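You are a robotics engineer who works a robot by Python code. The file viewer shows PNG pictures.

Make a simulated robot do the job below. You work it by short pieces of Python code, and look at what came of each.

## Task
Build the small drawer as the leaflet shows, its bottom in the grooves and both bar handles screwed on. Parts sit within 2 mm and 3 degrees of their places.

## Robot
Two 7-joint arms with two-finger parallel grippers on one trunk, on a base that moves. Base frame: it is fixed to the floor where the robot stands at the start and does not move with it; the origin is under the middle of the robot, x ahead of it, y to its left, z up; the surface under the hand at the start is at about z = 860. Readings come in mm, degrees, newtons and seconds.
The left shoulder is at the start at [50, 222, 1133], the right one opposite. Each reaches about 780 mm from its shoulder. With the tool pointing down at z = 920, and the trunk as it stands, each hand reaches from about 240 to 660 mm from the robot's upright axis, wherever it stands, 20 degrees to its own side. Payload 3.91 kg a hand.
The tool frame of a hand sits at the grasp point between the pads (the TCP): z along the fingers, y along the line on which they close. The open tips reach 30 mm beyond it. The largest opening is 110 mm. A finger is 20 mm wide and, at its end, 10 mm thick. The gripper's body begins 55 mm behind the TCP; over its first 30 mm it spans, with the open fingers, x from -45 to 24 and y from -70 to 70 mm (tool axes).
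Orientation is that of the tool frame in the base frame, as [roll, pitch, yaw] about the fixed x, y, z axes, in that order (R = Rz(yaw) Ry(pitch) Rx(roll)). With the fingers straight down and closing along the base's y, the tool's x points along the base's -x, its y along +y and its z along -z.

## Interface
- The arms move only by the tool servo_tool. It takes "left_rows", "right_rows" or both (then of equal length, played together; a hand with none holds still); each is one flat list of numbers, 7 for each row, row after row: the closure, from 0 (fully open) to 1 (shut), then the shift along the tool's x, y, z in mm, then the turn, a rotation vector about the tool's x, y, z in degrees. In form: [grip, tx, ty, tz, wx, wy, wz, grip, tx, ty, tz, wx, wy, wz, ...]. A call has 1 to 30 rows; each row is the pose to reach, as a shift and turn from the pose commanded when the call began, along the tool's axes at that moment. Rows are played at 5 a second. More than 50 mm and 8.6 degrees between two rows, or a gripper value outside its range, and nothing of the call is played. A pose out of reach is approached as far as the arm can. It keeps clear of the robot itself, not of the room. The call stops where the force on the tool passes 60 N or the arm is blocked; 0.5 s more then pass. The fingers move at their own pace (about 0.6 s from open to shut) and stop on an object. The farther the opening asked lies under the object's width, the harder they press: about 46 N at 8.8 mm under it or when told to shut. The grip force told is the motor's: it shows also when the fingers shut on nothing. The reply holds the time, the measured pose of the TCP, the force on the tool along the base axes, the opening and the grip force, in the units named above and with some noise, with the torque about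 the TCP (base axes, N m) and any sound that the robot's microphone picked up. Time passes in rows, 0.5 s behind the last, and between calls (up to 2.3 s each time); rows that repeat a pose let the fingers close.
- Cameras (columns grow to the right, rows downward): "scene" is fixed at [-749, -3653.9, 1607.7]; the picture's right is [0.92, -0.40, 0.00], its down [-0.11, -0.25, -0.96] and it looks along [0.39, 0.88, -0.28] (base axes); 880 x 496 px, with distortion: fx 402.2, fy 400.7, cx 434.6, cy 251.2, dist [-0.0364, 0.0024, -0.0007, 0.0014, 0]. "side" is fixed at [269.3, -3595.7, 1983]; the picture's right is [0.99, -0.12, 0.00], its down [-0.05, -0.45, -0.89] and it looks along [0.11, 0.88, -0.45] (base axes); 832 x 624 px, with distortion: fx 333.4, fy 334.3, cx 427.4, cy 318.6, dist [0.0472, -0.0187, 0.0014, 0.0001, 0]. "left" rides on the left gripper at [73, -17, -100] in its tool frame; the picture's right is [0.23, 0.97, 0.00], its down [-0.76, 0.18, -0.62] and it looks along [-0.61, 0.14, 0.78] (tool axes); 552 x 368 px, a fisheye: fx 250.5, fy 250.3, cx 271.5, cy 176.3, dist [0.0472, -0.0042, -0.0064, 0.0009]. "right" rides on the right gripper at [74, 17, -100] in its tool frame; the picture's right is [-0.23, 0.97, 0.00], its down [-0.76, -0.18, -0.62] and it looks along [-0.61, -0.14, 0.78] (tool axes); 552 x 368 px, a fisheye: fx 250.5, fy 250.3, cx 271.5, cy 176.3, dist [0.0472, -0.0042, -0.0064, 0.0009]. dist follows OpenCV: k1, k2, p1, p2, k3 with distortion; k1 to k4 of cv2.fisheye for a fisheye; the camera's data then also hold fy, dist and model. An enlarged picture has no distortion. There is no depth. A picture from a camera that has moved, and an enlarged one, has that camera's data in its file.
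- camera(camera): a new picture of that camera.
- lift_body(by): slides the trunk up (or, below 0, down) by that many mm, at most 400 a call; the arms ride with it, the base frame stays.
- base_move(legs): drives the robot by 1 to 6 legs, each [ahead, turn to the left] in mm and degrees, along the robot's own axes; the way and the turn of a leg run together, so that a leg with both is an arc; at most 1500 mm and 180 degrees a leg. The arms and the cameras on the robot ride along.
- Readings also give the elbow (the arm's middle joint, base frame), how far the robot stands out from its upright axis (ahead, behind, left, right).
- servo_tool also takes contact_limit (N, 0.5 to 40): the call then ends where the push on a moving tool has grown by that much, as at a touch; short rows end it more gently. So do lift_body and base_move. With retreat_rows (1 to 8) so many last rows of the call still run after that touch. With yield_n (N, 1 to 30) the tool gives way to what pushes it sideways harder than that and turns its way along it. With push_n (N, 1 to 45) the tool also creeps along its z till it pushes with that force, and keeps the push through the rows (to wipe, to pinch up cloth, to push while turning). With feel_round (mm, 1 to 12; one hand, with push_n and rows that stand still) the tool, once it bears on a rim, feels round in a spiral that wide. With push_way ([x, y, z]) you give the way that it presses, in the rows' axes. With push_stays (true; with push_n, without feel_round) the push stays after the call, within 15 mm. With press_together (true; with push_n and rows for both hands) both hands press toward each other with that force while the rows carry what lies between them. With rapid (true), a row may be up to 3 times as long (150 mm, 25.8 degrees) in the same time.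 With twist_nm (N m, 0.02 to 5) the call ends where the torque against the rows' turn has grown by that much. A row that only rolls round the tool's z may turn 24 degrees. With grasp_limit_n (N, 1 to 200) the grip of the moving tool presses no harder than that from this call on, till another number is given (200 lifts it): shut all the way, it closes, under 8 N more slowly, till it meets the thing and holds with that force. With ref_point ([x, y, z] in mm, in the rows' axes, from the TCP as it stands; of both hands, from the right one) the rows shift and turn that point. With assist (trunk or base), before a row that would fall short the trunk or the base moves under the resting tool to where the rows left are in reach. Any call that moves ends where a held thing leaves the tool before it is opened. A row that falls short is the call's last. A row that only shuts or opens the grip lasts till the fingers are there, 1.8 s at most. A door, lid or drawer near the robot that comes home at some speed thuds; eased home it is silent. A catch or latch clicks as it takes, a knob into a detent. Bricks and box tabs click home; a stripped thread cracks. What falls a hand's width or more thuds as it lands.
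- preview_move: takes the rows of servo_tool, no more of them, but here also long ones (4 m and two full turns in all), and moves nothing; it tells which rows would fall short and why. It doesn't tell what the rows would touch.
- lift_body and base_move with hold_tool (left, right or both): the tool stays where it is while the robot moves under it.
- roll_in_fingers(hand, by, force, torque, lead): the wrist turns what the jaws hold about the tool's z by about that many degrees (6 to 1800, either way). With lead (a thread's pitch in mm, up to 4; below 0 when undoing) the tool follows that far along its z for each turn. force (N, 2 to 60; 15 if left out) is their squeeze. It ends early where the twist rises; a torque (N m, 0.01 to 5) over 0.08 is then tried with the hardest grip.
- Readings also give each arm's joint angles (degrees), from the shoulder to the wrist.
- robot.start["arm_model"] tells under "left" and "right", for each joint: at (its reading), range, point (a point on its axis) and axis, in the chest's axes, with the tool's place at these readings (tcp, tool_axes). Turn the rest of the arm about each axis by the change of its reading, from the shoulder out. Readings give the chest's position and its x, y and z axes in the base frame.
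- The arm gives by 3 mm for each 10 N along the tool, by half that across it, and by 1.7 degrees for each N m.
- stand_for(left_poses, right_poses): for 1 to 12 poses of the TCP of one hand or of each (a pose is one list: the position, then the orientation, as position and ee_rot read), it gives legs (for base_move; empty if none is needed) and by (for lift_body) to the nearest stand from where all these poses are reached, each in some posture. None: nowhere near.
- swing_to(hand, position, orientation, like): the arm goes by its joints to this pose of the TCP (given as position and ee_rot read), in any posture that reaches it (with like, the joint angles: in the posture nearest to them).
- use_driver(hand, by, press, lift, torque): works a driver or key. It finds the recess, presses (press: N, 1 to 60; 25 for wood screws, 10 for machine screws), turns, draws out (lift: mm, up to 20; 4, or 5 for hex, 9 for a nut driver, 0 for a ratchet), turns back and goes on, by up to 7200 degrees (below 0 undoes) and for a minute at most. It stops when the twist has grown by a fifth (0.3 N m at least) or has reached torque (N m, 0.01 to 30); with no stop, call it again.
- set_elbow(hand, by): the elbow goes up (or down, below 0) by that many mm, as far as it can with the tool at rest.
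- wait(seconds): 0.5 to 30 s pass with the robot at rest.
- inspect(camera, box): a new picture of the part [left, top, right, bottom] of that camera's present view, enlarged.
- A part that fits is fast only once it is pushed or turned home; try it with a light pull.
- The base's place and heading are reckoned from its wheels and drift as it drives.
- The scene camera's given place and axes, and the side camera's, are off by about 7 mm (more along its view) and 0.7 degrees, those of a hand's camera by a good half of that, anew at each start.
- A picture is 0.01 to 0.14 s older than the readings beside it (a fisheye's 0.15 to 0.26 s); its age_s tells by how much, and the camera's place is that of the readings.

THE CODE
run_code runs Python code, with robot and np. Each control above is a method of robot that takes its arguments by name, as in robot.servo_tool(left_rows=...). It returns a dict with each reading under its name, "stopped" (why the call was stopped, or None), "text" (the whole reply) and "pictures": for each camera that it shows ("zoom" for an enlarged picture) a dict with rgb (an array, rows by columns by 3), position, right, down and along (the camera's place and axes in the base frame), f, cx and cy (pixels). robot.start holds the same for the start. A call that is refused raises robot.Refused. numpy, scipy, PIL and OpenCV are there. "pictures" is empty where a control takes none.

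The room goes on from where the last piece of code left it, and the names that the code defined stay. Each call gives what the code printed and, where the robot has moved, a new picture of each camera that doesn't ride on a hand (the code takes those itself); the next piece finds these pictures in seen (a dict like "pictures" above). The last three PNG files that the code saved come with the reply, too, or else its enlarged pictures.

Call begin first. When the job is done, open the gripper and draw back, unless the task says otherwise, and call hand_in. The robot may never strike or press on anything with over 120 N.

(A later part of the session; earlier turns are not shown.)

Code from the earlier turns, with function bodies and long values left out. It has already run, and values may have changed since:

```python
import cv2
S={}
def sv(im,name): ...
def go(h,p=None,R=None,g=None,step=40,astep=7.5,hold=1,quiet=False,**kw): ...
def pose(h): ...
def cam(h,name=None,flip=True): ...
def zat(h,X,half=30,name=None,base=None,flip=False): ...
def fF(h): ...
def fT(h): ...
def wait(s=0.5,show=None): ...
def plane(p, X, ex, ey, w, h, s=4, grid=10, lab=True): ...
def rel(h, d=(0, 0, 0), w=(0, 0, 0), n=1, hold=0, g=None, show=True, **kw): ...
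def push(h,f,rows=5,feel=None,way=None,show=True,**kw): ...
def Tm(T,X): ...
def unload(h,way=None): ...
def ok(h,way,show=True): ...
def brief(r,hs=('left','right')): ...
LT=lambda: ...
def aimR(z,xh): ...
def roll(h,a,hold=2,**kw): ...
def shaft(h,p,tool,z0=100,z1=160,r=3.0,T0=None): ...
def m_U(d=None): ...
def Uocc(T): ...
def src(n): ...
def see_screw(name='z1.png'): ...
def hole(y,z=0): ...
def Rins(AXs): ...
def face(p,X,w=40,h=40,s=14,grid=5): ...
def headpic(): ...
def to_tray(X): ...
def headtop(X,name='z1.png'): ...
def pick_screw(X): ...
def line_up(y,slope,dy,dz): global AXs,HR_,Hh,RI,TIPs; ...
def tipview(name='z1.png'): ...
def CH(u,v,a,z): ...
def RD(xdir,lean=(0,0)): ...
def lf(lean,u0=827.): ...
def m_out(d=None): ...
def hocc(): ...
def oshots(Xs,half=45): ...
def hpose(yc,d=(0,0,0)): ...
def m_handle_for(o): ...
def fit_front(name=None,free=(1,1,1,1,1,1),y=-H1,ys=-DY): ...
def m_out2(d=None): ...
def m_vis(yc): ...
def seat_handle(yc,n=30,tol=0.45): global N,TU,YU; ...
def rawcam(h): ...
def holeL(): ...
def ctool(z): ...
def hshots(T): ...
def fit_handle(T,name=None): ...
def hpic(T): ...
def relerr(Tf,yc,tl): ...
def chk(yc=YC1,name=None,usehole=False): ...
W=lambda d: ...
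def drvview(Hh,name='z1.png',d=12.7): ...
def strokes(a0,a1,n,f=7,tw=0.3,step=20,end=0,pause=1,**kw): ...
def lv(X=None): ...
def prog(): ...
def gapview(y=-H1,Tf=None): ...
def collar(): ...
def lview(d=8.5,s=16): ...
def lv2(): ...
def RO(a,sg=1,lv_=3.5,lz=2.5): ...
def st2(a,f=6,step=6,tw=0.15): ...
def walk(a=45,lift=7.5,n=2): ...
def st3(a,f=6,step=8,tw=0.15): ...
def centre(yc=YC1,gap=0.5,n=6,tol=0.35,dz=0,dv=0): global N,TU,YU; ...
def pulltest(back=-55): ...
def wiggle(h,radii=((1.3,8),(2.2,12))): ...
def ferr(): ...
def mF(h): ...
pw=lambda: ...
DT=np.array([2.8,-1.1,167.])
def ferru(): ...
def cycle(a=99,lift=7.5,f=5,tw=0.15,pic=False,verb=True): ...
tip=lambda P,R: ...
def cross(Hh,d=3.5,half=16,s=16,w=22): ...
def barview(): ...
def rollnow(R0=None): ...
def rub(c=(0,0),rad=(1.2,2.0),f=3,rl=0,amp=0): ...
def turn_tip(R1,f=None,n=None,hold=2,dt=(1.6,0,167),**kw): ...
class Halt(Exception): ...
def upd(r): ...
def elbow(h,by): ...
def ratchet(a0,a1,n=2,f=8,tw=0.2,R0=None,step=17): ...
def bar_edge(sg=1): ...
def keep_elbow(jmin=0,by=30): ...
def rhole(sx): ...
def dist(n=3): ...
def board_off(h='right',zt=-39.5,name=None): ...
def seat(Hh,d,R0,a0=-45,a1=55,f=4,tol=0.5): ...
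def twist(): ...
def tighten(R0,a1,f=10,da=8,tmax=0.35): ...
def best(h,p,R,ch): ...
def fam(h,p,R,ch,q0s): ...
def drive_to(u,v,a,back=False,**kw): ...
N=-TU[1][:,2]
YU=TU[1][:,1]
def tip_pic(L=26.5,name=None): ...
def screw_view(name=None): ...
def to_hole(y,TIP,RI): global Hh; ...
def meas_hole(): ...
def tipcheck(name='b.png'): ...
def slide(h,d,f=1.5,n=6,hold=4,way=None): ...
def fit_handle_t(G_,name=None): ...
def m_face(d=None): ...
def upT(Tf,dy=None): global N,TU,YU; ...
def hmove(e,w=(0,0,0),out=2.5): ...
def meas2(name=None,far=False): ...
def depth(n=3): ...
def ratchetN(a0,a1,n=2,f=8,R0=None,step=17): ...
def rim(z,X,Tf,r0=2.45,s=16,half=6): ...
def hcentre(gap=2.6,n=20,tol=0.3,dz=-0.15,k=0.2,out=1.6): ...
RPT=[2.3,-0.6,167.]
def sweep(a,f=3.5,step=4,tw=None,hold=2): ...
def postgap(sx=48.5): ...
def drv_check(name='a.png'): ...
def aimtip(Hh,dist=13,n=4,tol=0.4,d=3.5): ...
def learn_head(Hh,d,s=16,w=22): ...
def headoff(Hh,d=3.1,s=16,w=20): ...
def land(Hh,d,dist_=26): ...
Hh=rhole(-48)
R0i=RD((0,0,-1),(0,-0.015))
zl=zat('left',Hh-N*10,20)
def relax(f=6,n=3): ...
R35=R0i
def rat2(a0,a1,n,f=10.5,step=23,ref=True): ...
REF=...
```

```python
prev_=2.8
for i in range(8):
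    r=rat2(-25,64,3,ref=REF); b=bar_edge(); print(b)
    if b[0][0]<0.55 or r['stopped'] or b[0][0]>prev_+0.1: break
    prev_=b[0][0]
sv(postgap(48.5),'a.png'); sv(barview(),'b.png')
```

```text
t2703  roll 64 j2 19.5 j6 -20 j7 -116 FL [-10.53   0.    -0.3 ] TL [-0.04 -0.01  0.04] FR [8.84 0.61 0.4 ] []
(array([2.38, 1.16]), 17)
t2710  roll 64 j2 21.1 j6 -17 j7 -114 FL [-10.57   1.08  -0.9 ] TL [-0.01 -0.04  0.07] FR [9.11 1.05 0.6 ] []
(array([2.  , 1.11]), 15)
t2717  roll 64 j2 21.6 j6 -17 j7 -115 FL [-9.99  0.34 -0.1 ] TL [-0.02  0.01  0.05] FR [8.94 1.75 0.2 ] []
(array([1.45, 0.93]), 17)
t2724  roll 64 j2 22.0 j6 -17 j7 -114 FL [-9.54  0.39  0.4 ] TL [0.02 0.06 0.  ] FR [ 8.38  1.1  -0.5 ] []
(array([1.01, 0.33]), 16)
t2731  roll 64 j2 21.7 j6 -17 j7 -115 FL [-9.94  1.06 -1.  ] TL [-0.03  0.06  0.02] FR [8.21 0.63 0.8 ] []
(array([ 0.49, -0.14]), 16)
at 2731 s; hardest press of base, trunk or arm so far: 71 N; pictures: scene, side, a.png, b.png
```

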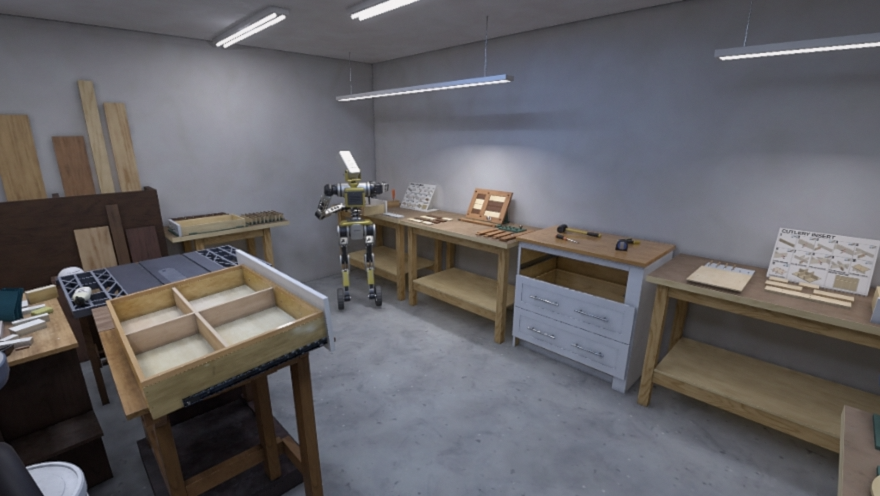

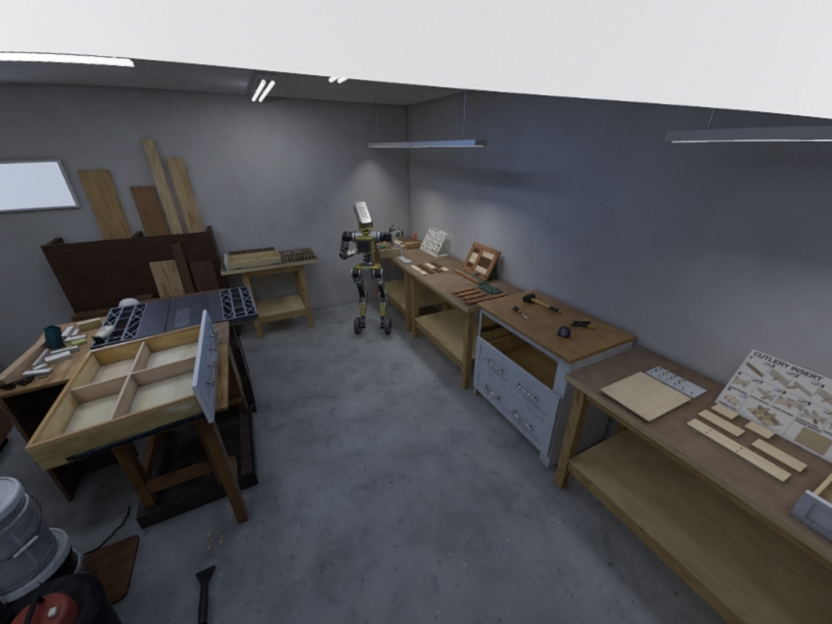

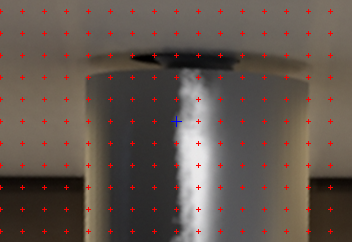

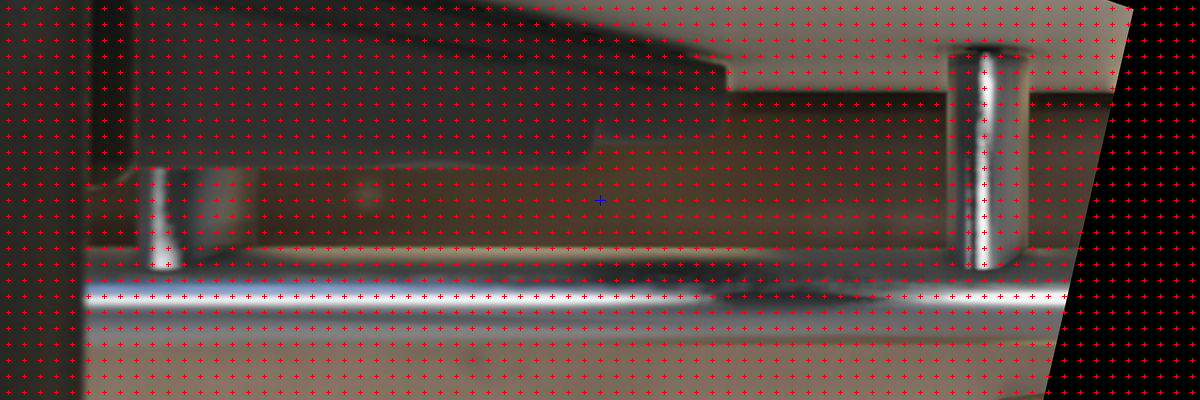

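```python
r=rat2(-25,64,2,ref=REF); b=bar_edge(); print(b,twist())
for i in range(4):
    if b[0][0]<-0.22 or twist()>0.08: break
    r=rat2(-25,64,1,ref=REF,step=15); b=bar_edge(); print(b,twist())
print(bar_edge(),bar_edge())
sv(postgap(48.5),'a.png'); sv(barview(),'b.png')
```

```text
t2736  roll 64 j2 23.1 j6 -15 j7 -113 FL [-8.56  0.46 -0.2 ] TL [-0.02  0.03  0.04] FR [8.86 1.24 1.  ] []
(array([ 0.33, -0.49]), 17) 0.02248158109921743
t2739  roll 64 j2 23.1 j6 -14 j7 -113 FL [-11.82   0.26  -0.4 ] TL [-0.04  0.07  0.05] FR [ 8.39  1.42 -0.1 ] []
(array([ 0.03, -0.52]), 16) 0.040799968050378575
t2742  roll 64 j2 23.1 j6 -15 j7 -114 FL [-9.58  0.29 -1.6 ] TL [ 0.01 -0.01  0.02] FR [8.05 1.65 0.  ] []
(array([ 0.04, -0.87]), 17) -0.005915326812363406
t2745  roll 64 j2 23.5 j6 -14 j7 -115 FL [-10.5   0.1  -1.3] TL [0.02 0.05 0.01] FR [ 9.23  0.79 -0.2 ] []
(array([-0.29, -0.89]), 16) -0.016194145978910255
(array([-0.29, -0.88]), 16) (array([-0.29, -0.89]), 16)
at 2745 s; hardest press of base, trunk or arm so far: 71 N; pictures: scene, side, a.png, b.png
```

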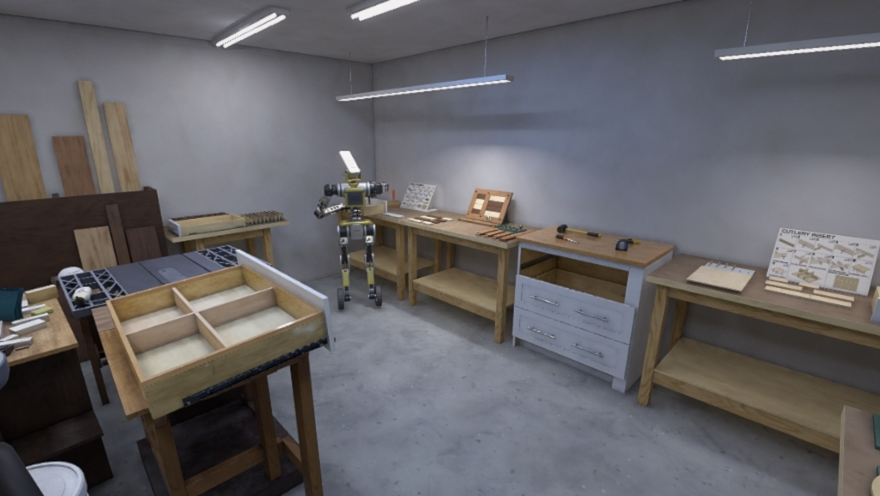

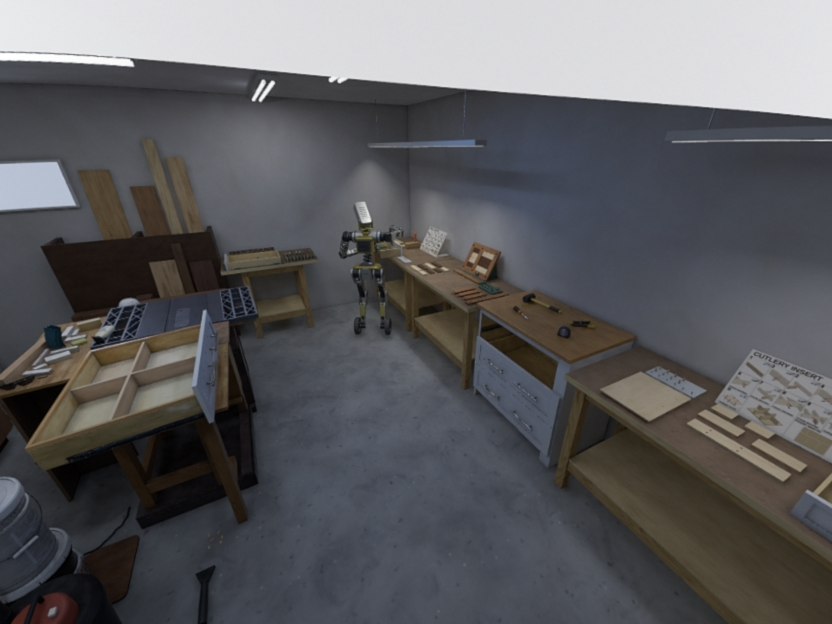

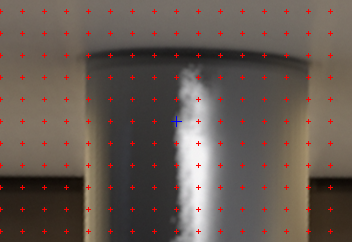

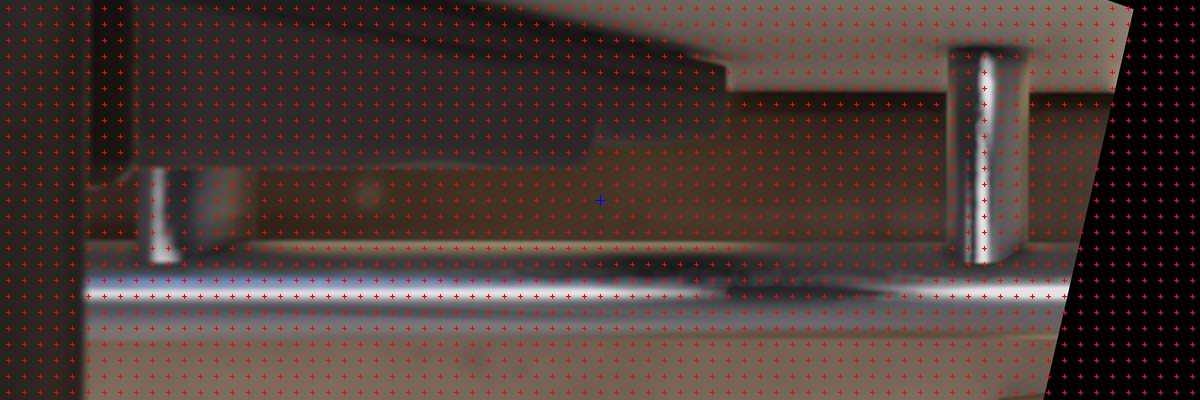

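```python
c=rollnow(R35); r=strokes(-25-c,-25-c,1,f=10.5,tw=None,step=15,end=None,pause=2,ref_point=RPT); print(rollnow(R35),bar_edge())
out=[]
for i in range(4):
    r=sweep(22,f=10.5,step=8,hold=3); out.append((round(rollnow(R35)),round(twist(),3)))
    if twist()>0.06: break
print(out,bar_edge())
```

```text
-24.99380596389468 (array([-0.29, -0.92]), 16)
[(-3, np.float64(0.013)), (19, np.float64(-0.022)), (41, np.float64(0.063))] (array([ 0.18, -1.25]), 17)
at 2751 s; hardest press of base, trunk or arm so far: 71 N; pictures: scene, side, 5207_zoom.png, 5212_zoom.png
```

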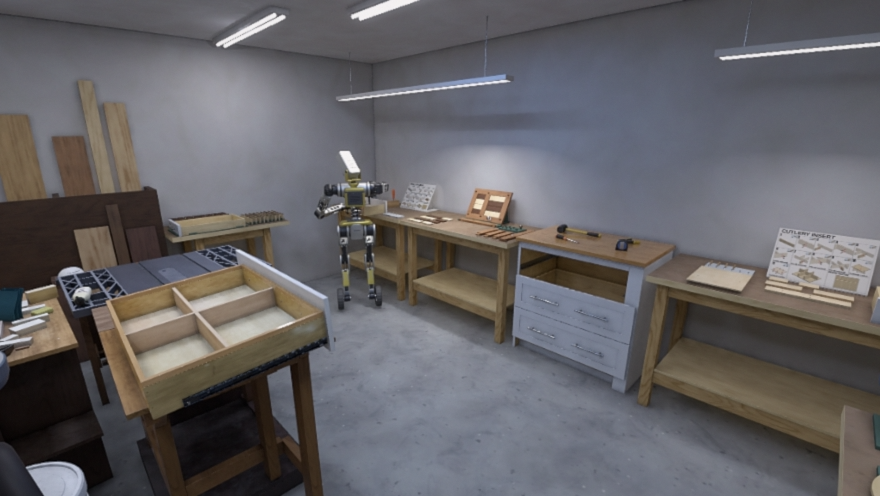

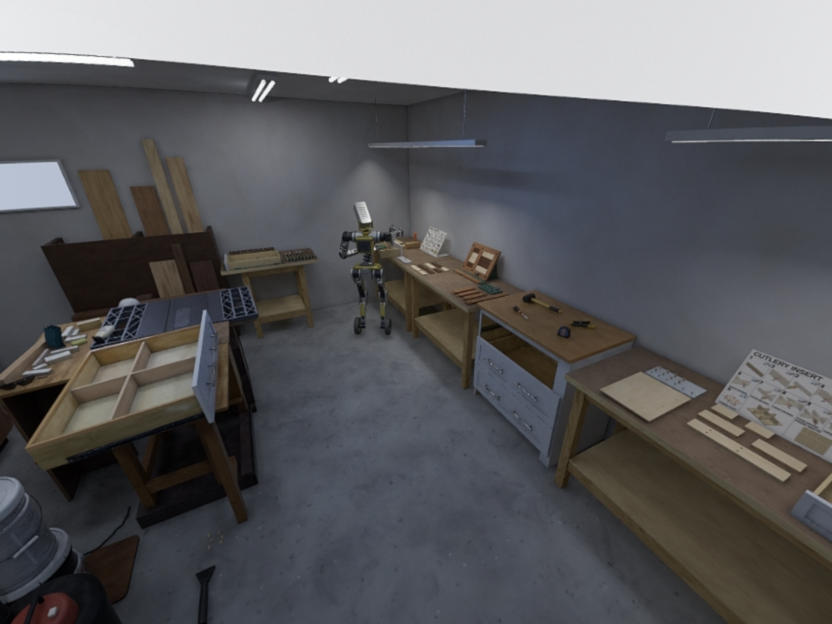

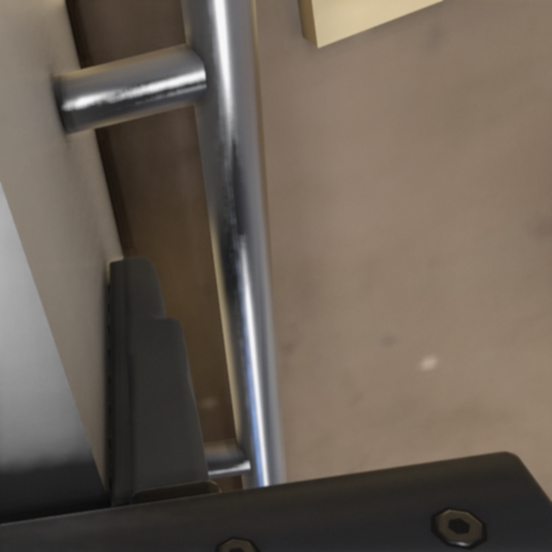

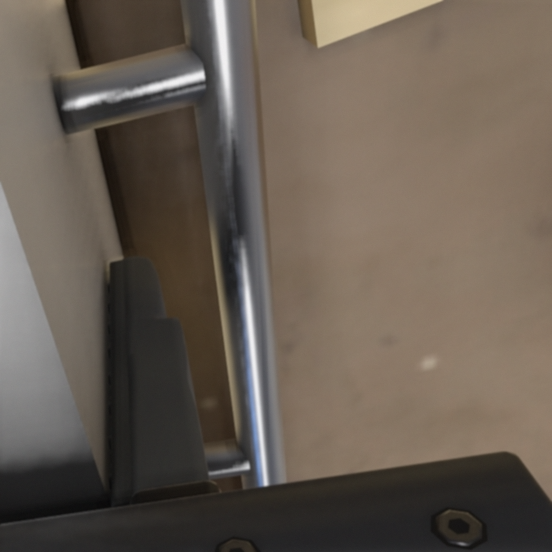

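```python
print([round(twist(),3) for i in range(1) if wait(0.5) is not None or True], bar_edge())
unload('left',way=N)
rel('left',W((-12,0,0)),n=4,hold=1); rel('left',W((-22,0,0)),n=2,hold=1)
Hh=rhole(48.5); print(Hh)
R35=RO(0,-1,3.5,2.5); R1=RO(-35,-1,4,2.5); p1=tip(Hh-N*33,R1)
print(pose('left'),R1)
if ok('left',[(p1,R1)]):
    go('left',p1,R1,step=20,hold=2)
    print(S['left_joint angles'])
    e=cross(Hh,5); sv(cross.im,'b.png')
```

```text
[np.float64(0.068)] (array([ 0.18, -1.24]), 17)
t=2754 stop=None | l p=[316.  388.3 929.9] z=[ 1.    -0.012 -0.015] x=[-0.    0.66 -0.75] F=[-0.2  0.6 -0.3] T=[-0.02  0.06 -0.01] w=26.4 g=46
   hardest press of base, trunk or arm so far: 71 N
t=2755 stop=None | l p=[292.9 388.3 930.7] z=[ 1.    -0.012 -0.015] x=[-0.    0.66 -0.75] F=[ 0.1  0.4 -1. ] T=[-0.01  0.04  0.02] w=26.4 g=46
   hardest press of base, trunk or arm so far: 71 N
[493.97 483.02 923.41]
(array([292.85, 388.25, 930.7 ]), array([[-0.  ,  0.02,  1.  ],
       [ 0.66,  0.75, -0.01],
       [-0.75,  0.66, -0.01]])) [[-0.07  0.    1.  ]
 [ 0.82  0.57  0.05]
 [-0.57  0.82 -0.04]]
every row is in reach
t=2757 stop=None | l p=[295.5 472.2 932.2] z=[ 0.998  0.055 -0.037] x=[-0.07  0.82 -0.57] F=[-0.2  0.2  0.5] T=[0.   0.06 0.01] w=26.4 g=46
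   hardest press of base, trunk or arm so far: 71 N
[28.7, 24.2, -40.1, 91.5, 100.3, -24.3, -118.0]
cross q=0.90 ang 0  head-tip [26.61  0.99  0.5 ]
at 2757 s; hardest press of base, trunk or arm so far: 71 N; pictures: scene, side, b.png
```

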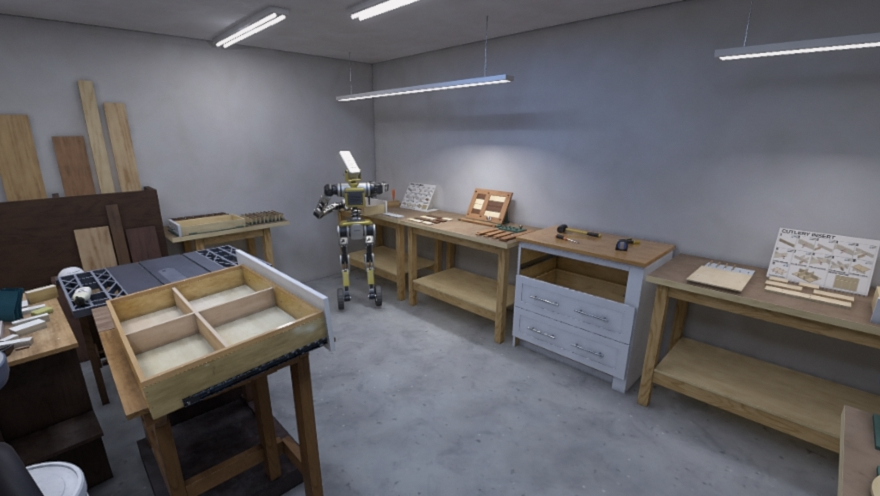

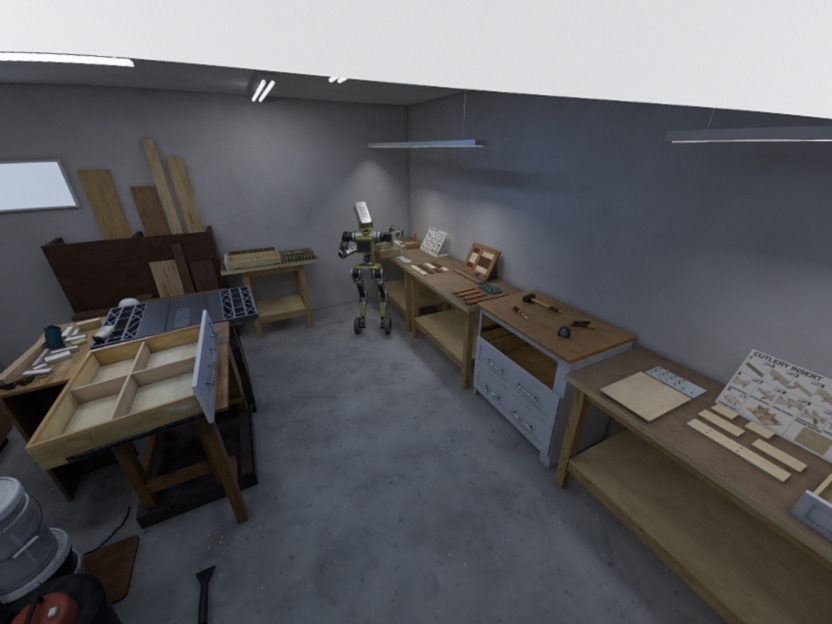

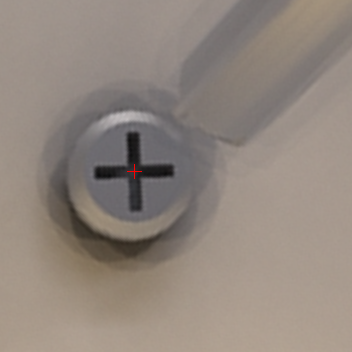

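```python
def land(Hh,d,dist_=26):
    e=aimtip(Hh,dist=dist_,d=d,tol=0.6,n=4); e=learn_head(Hh,d)
    rel('left',W((e[0]-3,e[1]*.7,e[2]*.7)),n=3,hold=2,contact_limit=3,show=False); push('left',2.2,rows=7,way=N,show=False); ims=[]
    for i in range(4):
        e=headoff(Hh,d); ims.append(headoff.im)
        Fl=np.cross(fT('left'),pose('left')[1][:,2])/0.167; print('    lat',np.round(Fl,1))
        if headoff.q<0.6 or np.hypot(e[1],e[2])<0.4 or np.linalg.norm(Fl)>1.4: break
        n_=np.hypot(e[1],e[2]); R0=pose('left')[1]; dd=R0.T@W(e*(1+0.2/n_)); rows=[]
        for k in (0.5,1,1,1,1): rows+=[1.]+[float(x) for x in dd*k]+[0,0,0]
        upd(robot.servo_tool(left_rows=rows,push_n=2.0,push_way=pw()))
    sv(np.hstack(ims),'a.png'); print('dist',dist(4))
land(Hh,5.0); print(bar_edge())
```

```text
cross q=0.90 ang 0  head-tip [26.61  0.99  0.5 ]
cross q=0.89 ang 0  head-tip [26.18 -1.07 -0.16]
cross q=0.89 ang 0  head-tip [26.59 -0.7  -0.54]
cross q=0.89 ang 0  head-tip [24.6  -0.19 -0.34]
cross q=0.89 ang 0  head-tip [24.6  -0.19 -0.34]
  head-tip at contact [-0.19  0.62] q 0.99
    lat [-0.  -0.1 -0.8]
  head-tip at contact [-0.56  0.12] q 0.99
    lat [-0.1  0.6 -0.5]
  head-tip at contact [-0.56  0.12] q 1.00
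    lat [-0.1  1.  -0.7]
  head-tip at contact [-0.56  0.12] q 1.00
    lat [-0.1  1.4 -0.6]
dist 13.1
(array([ 0.16, -1.17]), 17)
at 2769 s; hardest press of base, trunk or arm so far: 71 N; pictures: scene, side, a.png
```

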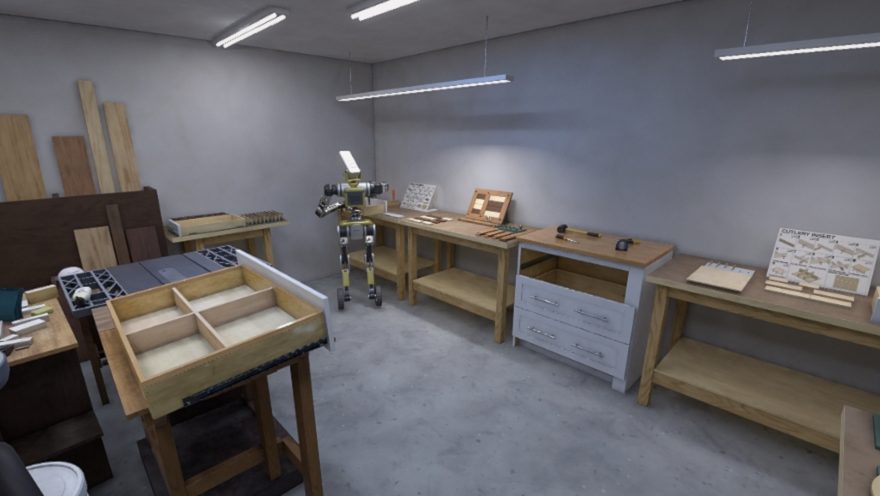

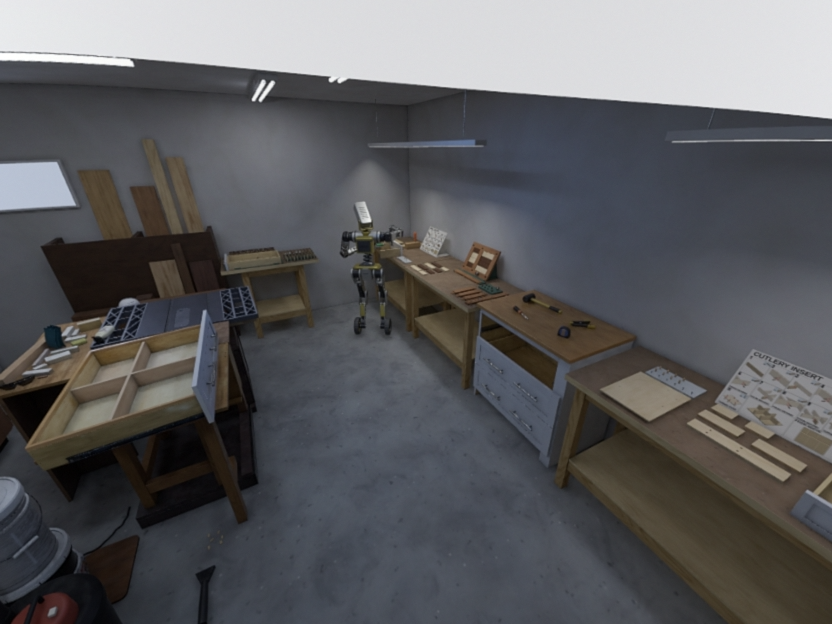

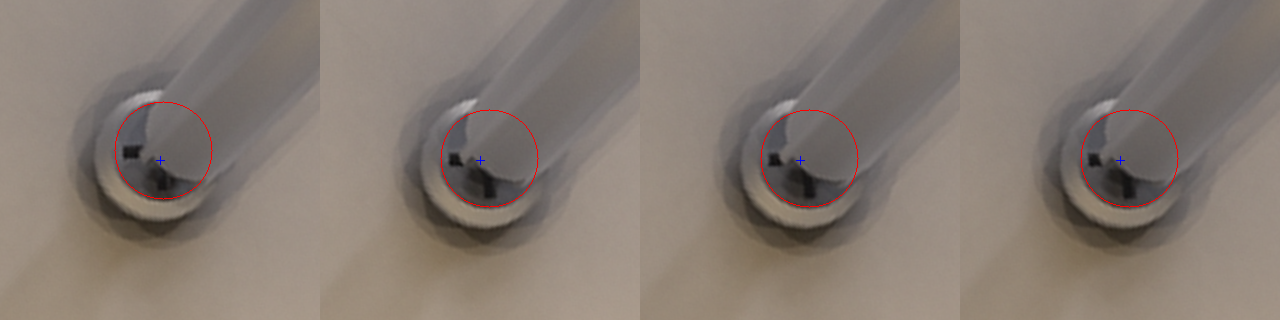

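```python
relax(3,1)
r=sweep(50,f=4,step=3); brief(r,('left',)); print('roll',rollnow(R35),'dist',dist(4),bar_edge())
push('left',11,rows=6); print('dist',dist(4),bar_edge()); g0=postgap(48.5)
for i in range(2):
    r=rat2(-37,16,3,f=11,step=18); print(bar_edge(),dist(3))
sv(np.hstack([g0,postgap(48.5)]),'a.png')
```

```text
lat [-0.1  1.4 -0.6] [-4.26  1.45 -1.7 ]
t=2774 stop=None | l p=[325.9 472.3 929.5] z=[ 0.997  0.061 -0.039] x=[-0.05  0.96  0.26] F=[-5.7  0.7 -1.6] T=[0.02 0.05 0.16] w=26.4 g=46
   hardest press of base, trunk or arm so far: 71 N
roll 15.310427182165075 dist 10.1 (array([-0.05, -0.95]), 17)
t=2775 stop=None | l p=[328.5 471.5 930.1] z=[ 0.997  0.058 -0.04 ] x=[-0.05  0.96  0.26] F=[-9.2  1.  -0.9] T=[0.01 0.06 0.06] w=26.4 g=46
   hardest press of base, trunk or arm so far: 71 N
dist 10.3 (array([-0.1 ,  0.12]), 17)
t2780  roll 16 j2 14.1 j6 -30 j7 -167 FL [-11.63  -0.66   0.1 ] TL [0.   0.   0.02] FR [ 9.42 -0.13  0.7 ] []
(array([0.14, 0.28]), 18) 7.7
t2786  roll 16 j2 12.4 j6 -32 j7 -168 FL [-12.3   -1.06  -0.2 ] TL [-0.01  0.01  0.01] FR [ 9.92  0.65 -0.4 ] []
(array([-0.2 ,  0.55]), 16) 8.3
at 2786 s; hardest press of base, trunk or arm so far: 71 N; pictures: scene, side, a.png
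```

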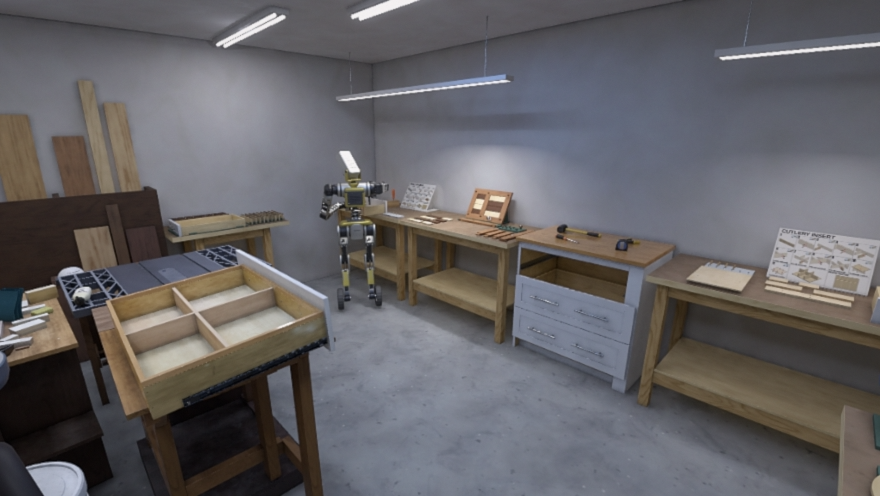

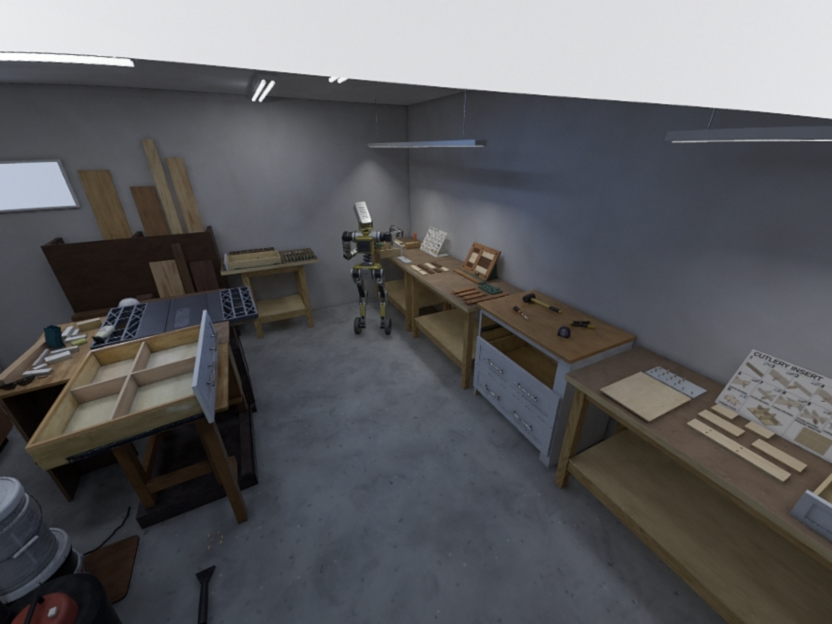

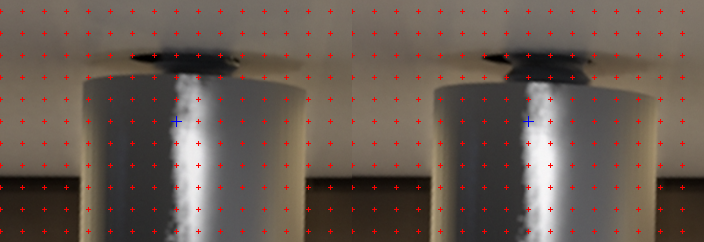

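```python
def pgap(sx=48.5):
    b=cam('right'); tl=ctool(b); X=Tm(tl,(sx-1,12,19)); z=zat('right',X,24,base=b); im=plane(z,X,tl[1][:,0],tl[1][:,1],16,11,22,0).astype(np.float32)
    p=cv2.GaussianBlur(im[:,118:146].mean(1)[:,None,:],(0,0),1.5)[:,0]; g=-np.gradient(p.sum(1)); k=68+int(np.argmax(g[68:200])); pgap.im=im.astype(np.uint8)
    return round((k-60)/22,2)
print(pgap())
for i in range(4):
    r=rat2(-37,16,3,f=12,step=18); print(pgap(),bar_edge())
sv(postgap(48.5),'a.png')
```

```text
1.0
t2791  roll 16 j2 11.4 j6 -33 j7 -168 FL [-12.06  -1.25   0.1 ] TL [-0.    0.02 -0.04] FR [10.38  0.16  0.7 ] []
0.73 (array([-0.1 ,  0.16]), 16)
t2796  roll 16 j2 10.9 j6 -33 j7 -168 FL [-11.89   0.07  -0.7 ] TL [-0.01 -0.01  0.03] FR [11.69  0.53  0.3 ] []
0.68 (array([ 0.26, -0.03]), 17)
t2801  roll 16 j2 10.7 j6 -33 j7 -167 FL [-11.61  -1.2    0.1 ] TL [-0.02 -0.02 -0.01] FR [11.3   0.36  0.2 ] []
0.73 (array([0.25, 0.04]), 17)
t2806  roll 16 j2 10.4 j6 -34 j7 -168 FL [-10.25  -0.1   -0.8 ] TL [-0.01 -0.04  0.03] FR [11.06  0.87  0.6 ] []
0.77 (array([0.25, 0.05]), 17)
at 2806 s; hardest press of base, trunk or arm so far: 71 N; pictures: scene, side, a.png
```

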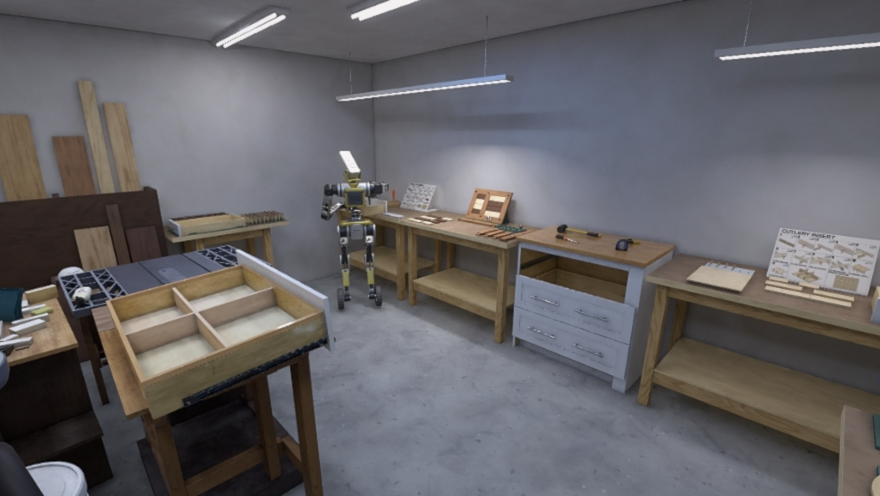

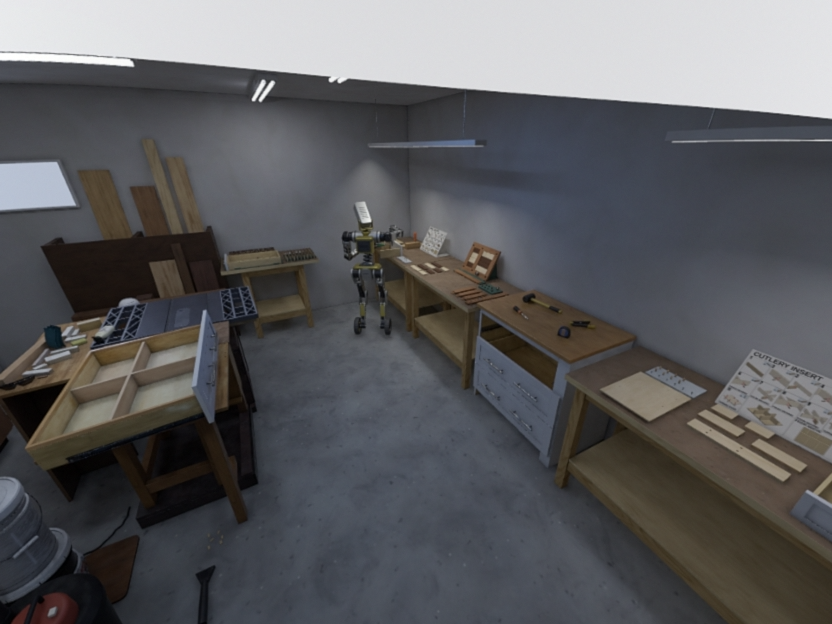

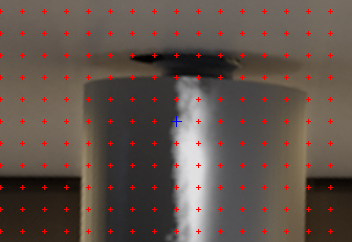

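```python
c=rollnow(R35); r=sweep(-37-c,f=12,step=10); brief(r,('left',))
print('roll',rollnow(R35),'dist',dist(8),pgap())
zl=zat('left',Hh-N*5,10); sv(zl['rgb'],'a.png')
sv(lview(5,24),'b.png')
```

```text
t=2808 stop=None | l p=[333.  472.8 934.6] z=[ 0.998  0.049 -0.042] x=[-0.06  0.8  -0.6 ] F=[-12.4  -1.6   0.1] T=[ 0.04  0.02 -0.04] w=26.4 g=46
   hardest press of base, trunk or arm so far: 71 N
roll -37.01342079204834 dist 7.1 0.68
at 2808 s; hardest press of base, trunk or arm so far: 71 N; pictures: scene, side, a.png, b.png
```

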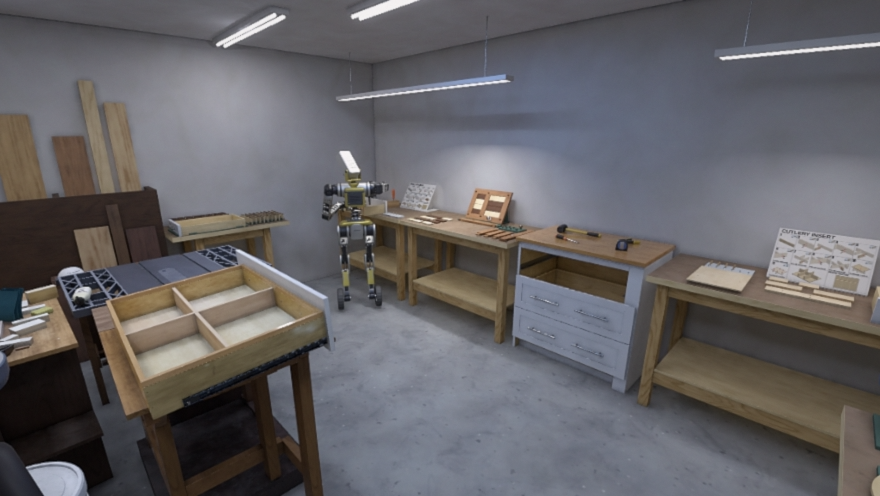

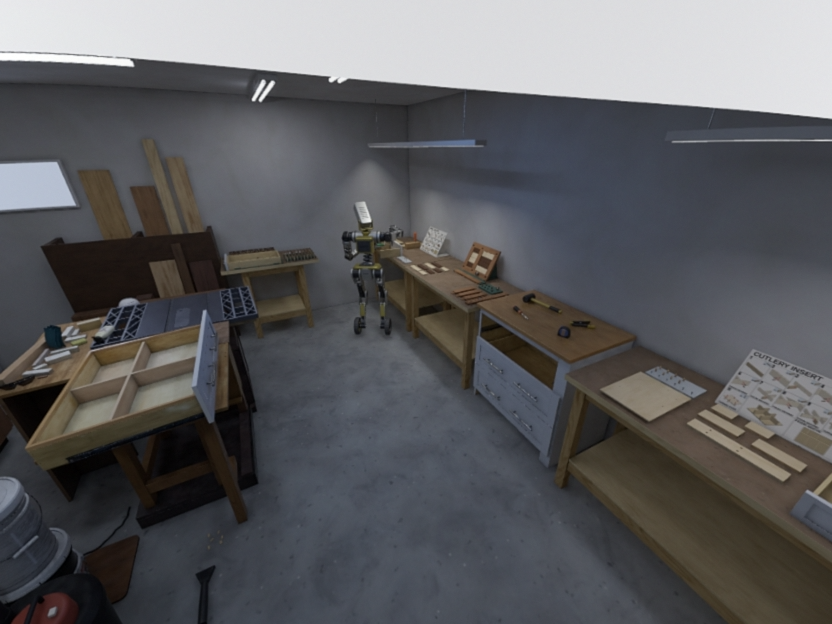

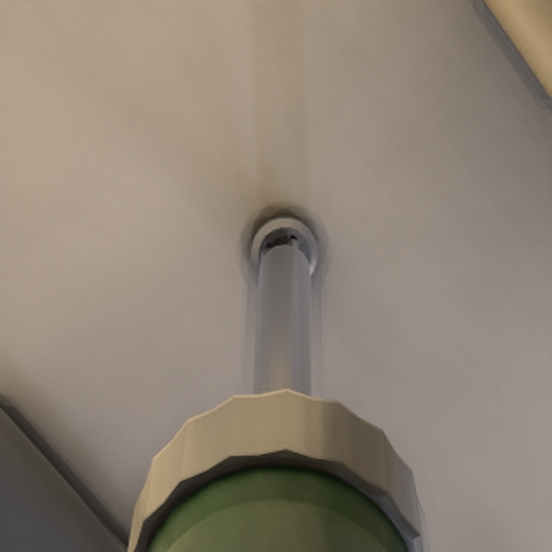

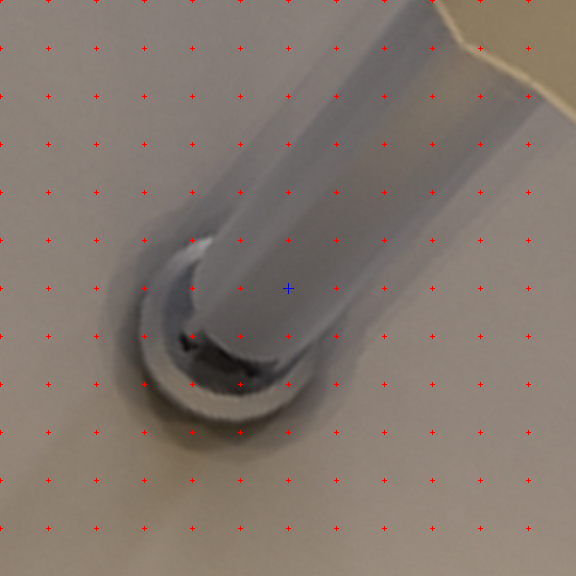

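```python
def headview(s=30):
    b=cam('left'); tl=ctool(b); X=Tm(tl,DT); z=zat('left',X,10,base=b); return plane(z,X-N*2,-YU,(0,0,-1),12,12,s,0)
ims=[headview()]
for i in range(3):
    r=strokes(53,0,1,f=12,tw=None,step=18,end=None,pause=2,ref_point=RPT); ims.append(headview()); print(rollnow(R35),pgap())
sv(np.hstack(ims),'a.png')
```

```text
-37.313026246314095 0.64
-37.2346917869302 0.68
-37.30501060309731 0.68
at 2815 s; hardest press of base, trunk or arm so far: 71 N; pictures: scene, side, a.png
```

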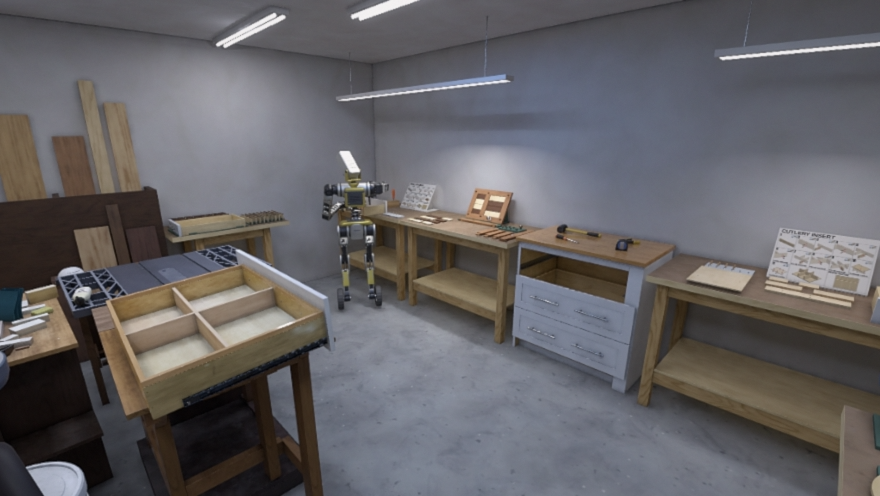

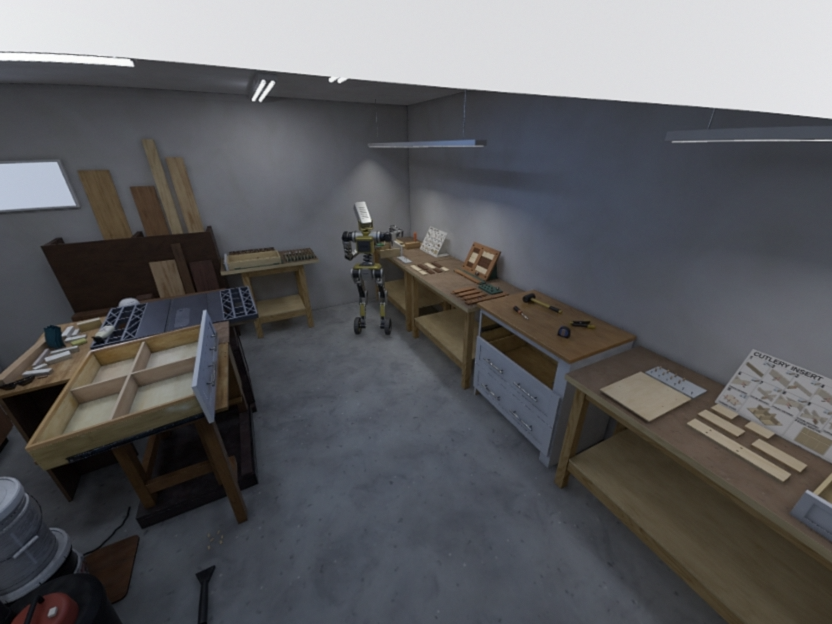

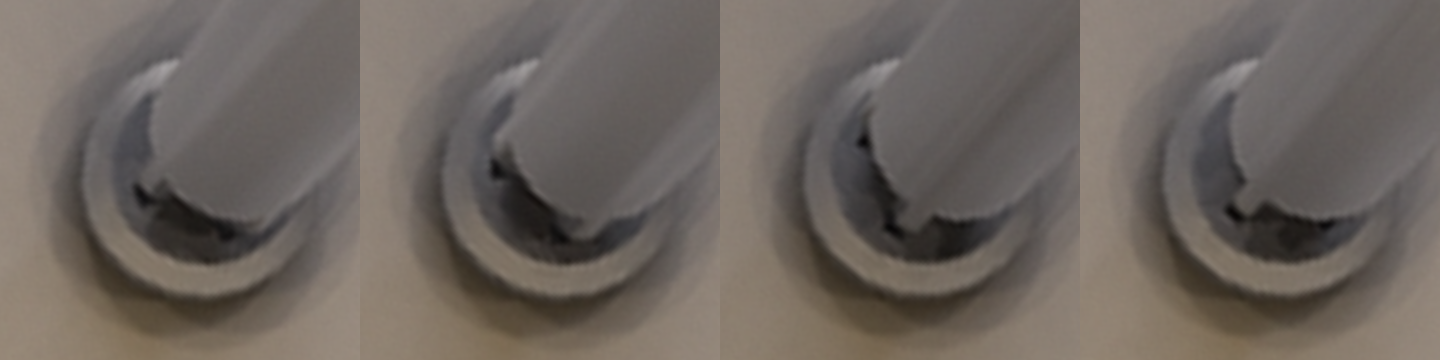

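```python
for i in range(7):
    r=rat2(-37,16,3,f=12,step=18); g=pgap(); print(g,round(twist(),3))
    if g<0.42 or twist()>0.08: break
print(bar_edge()); sv(postgap(48.5),'a.png')
```

```text
t2819  roll 16 j2 10.1 j6 -34 j7 -168 FL [-11.32  -0.99  -0.6 ] TL [-0.01  0.03  0.06] FR [11.76  1.04  0.8 ] []
0.5 0.013
t2824  roll 16 j2 10.2 j6 -34 j7 -168 FL [-12.8   -0.66   0.3 ] TL [0.   0.03 0.02] FR [12.55 -0.31 -0.4 ] []
6.14 -0.002
t2830  roll 16 j2 10.2 j6 -34 j7 -169 FL [-13.05  -0.47   0.5 ] TL [ 0.   -0.05 -0.02] FR [11.87  0.15  0.3 ] []
3.82 0.0
t2835  roll 16 j2 10.2 j6 -34 j7 -167 FL [-12.99  -0.59  -0.5 ] TL [-0.01  0.05  0.02] FR [12.27 -0.21 -0.6 ] []
5.05 0.012
t2840  roll 16 j2 10.2 j6 -34 j7 -167 FL [-9.56 -0.24 -0.3 ] TL [-0.01  0.    0.07] FR [11.22 -0.46  0.  ] []
1.95 0.012
t2845  roll 15 j2 10.0 j6 -34 j7 -168 FL [-11.56  -1.65   0.5 ] TL [-0.39 -0.04  0.07] FR [12.34 -0.02  0.4 ] []
6.09 0.391
(array([ 0.02, -1.22]), 18)
at 2845 s; hardest press of base, trunk or arm so far: 71 N; pictures: scene, side, a.png
```

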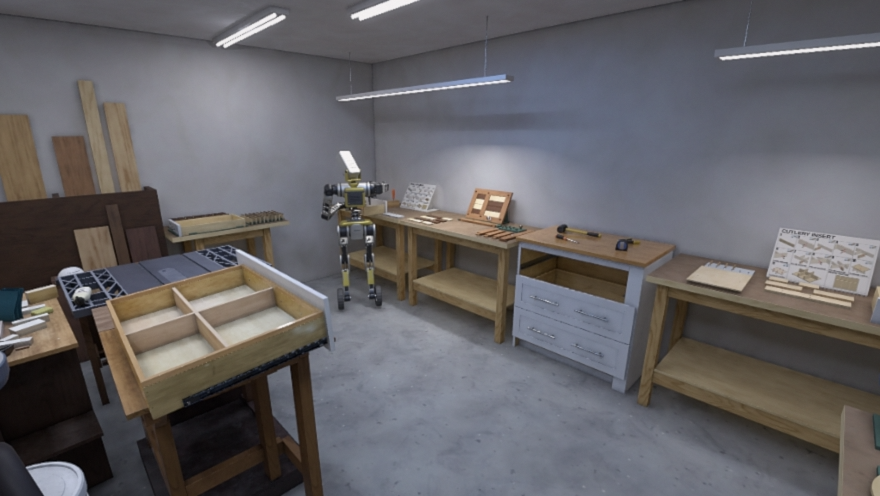

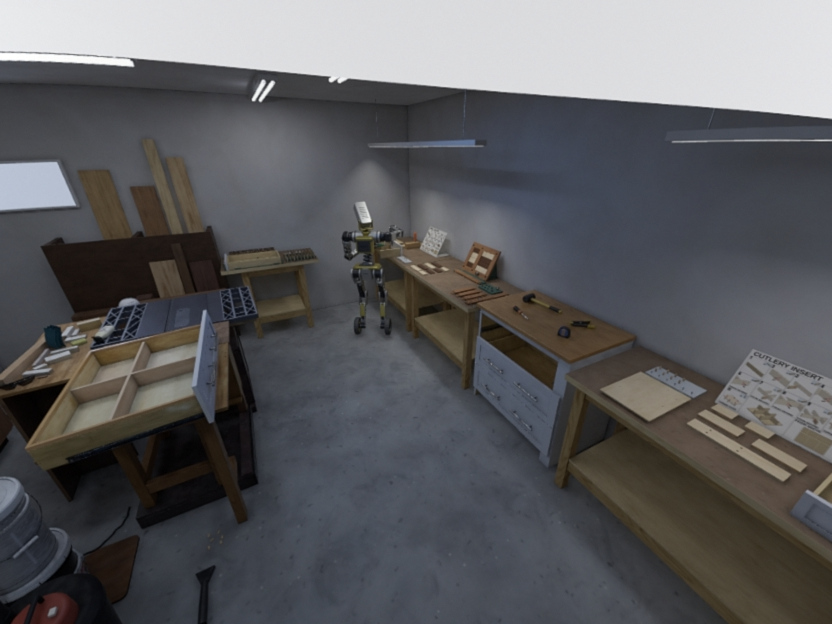

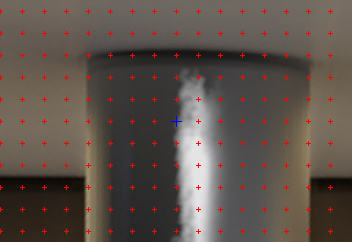

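```python
r=sweep(-45,f=12,step=10); print(rollnow(R35),twist())
out=tighten(R35,14,f=12,da=7,tmax=0.47)
```

```text
-28.41135360877121 -0.0015834862383638153
[(-22, 0.03, 330.8, -12.2), (-15, 0.17, 331.4, -11.6), (-8, 0.42, 329.4, -11.7), (-1, 0.5, 329.4, -11.3)] None []
at 2851 s; hardest press of base, trunk or arm so far: 71 N; pictures: scene, side
```

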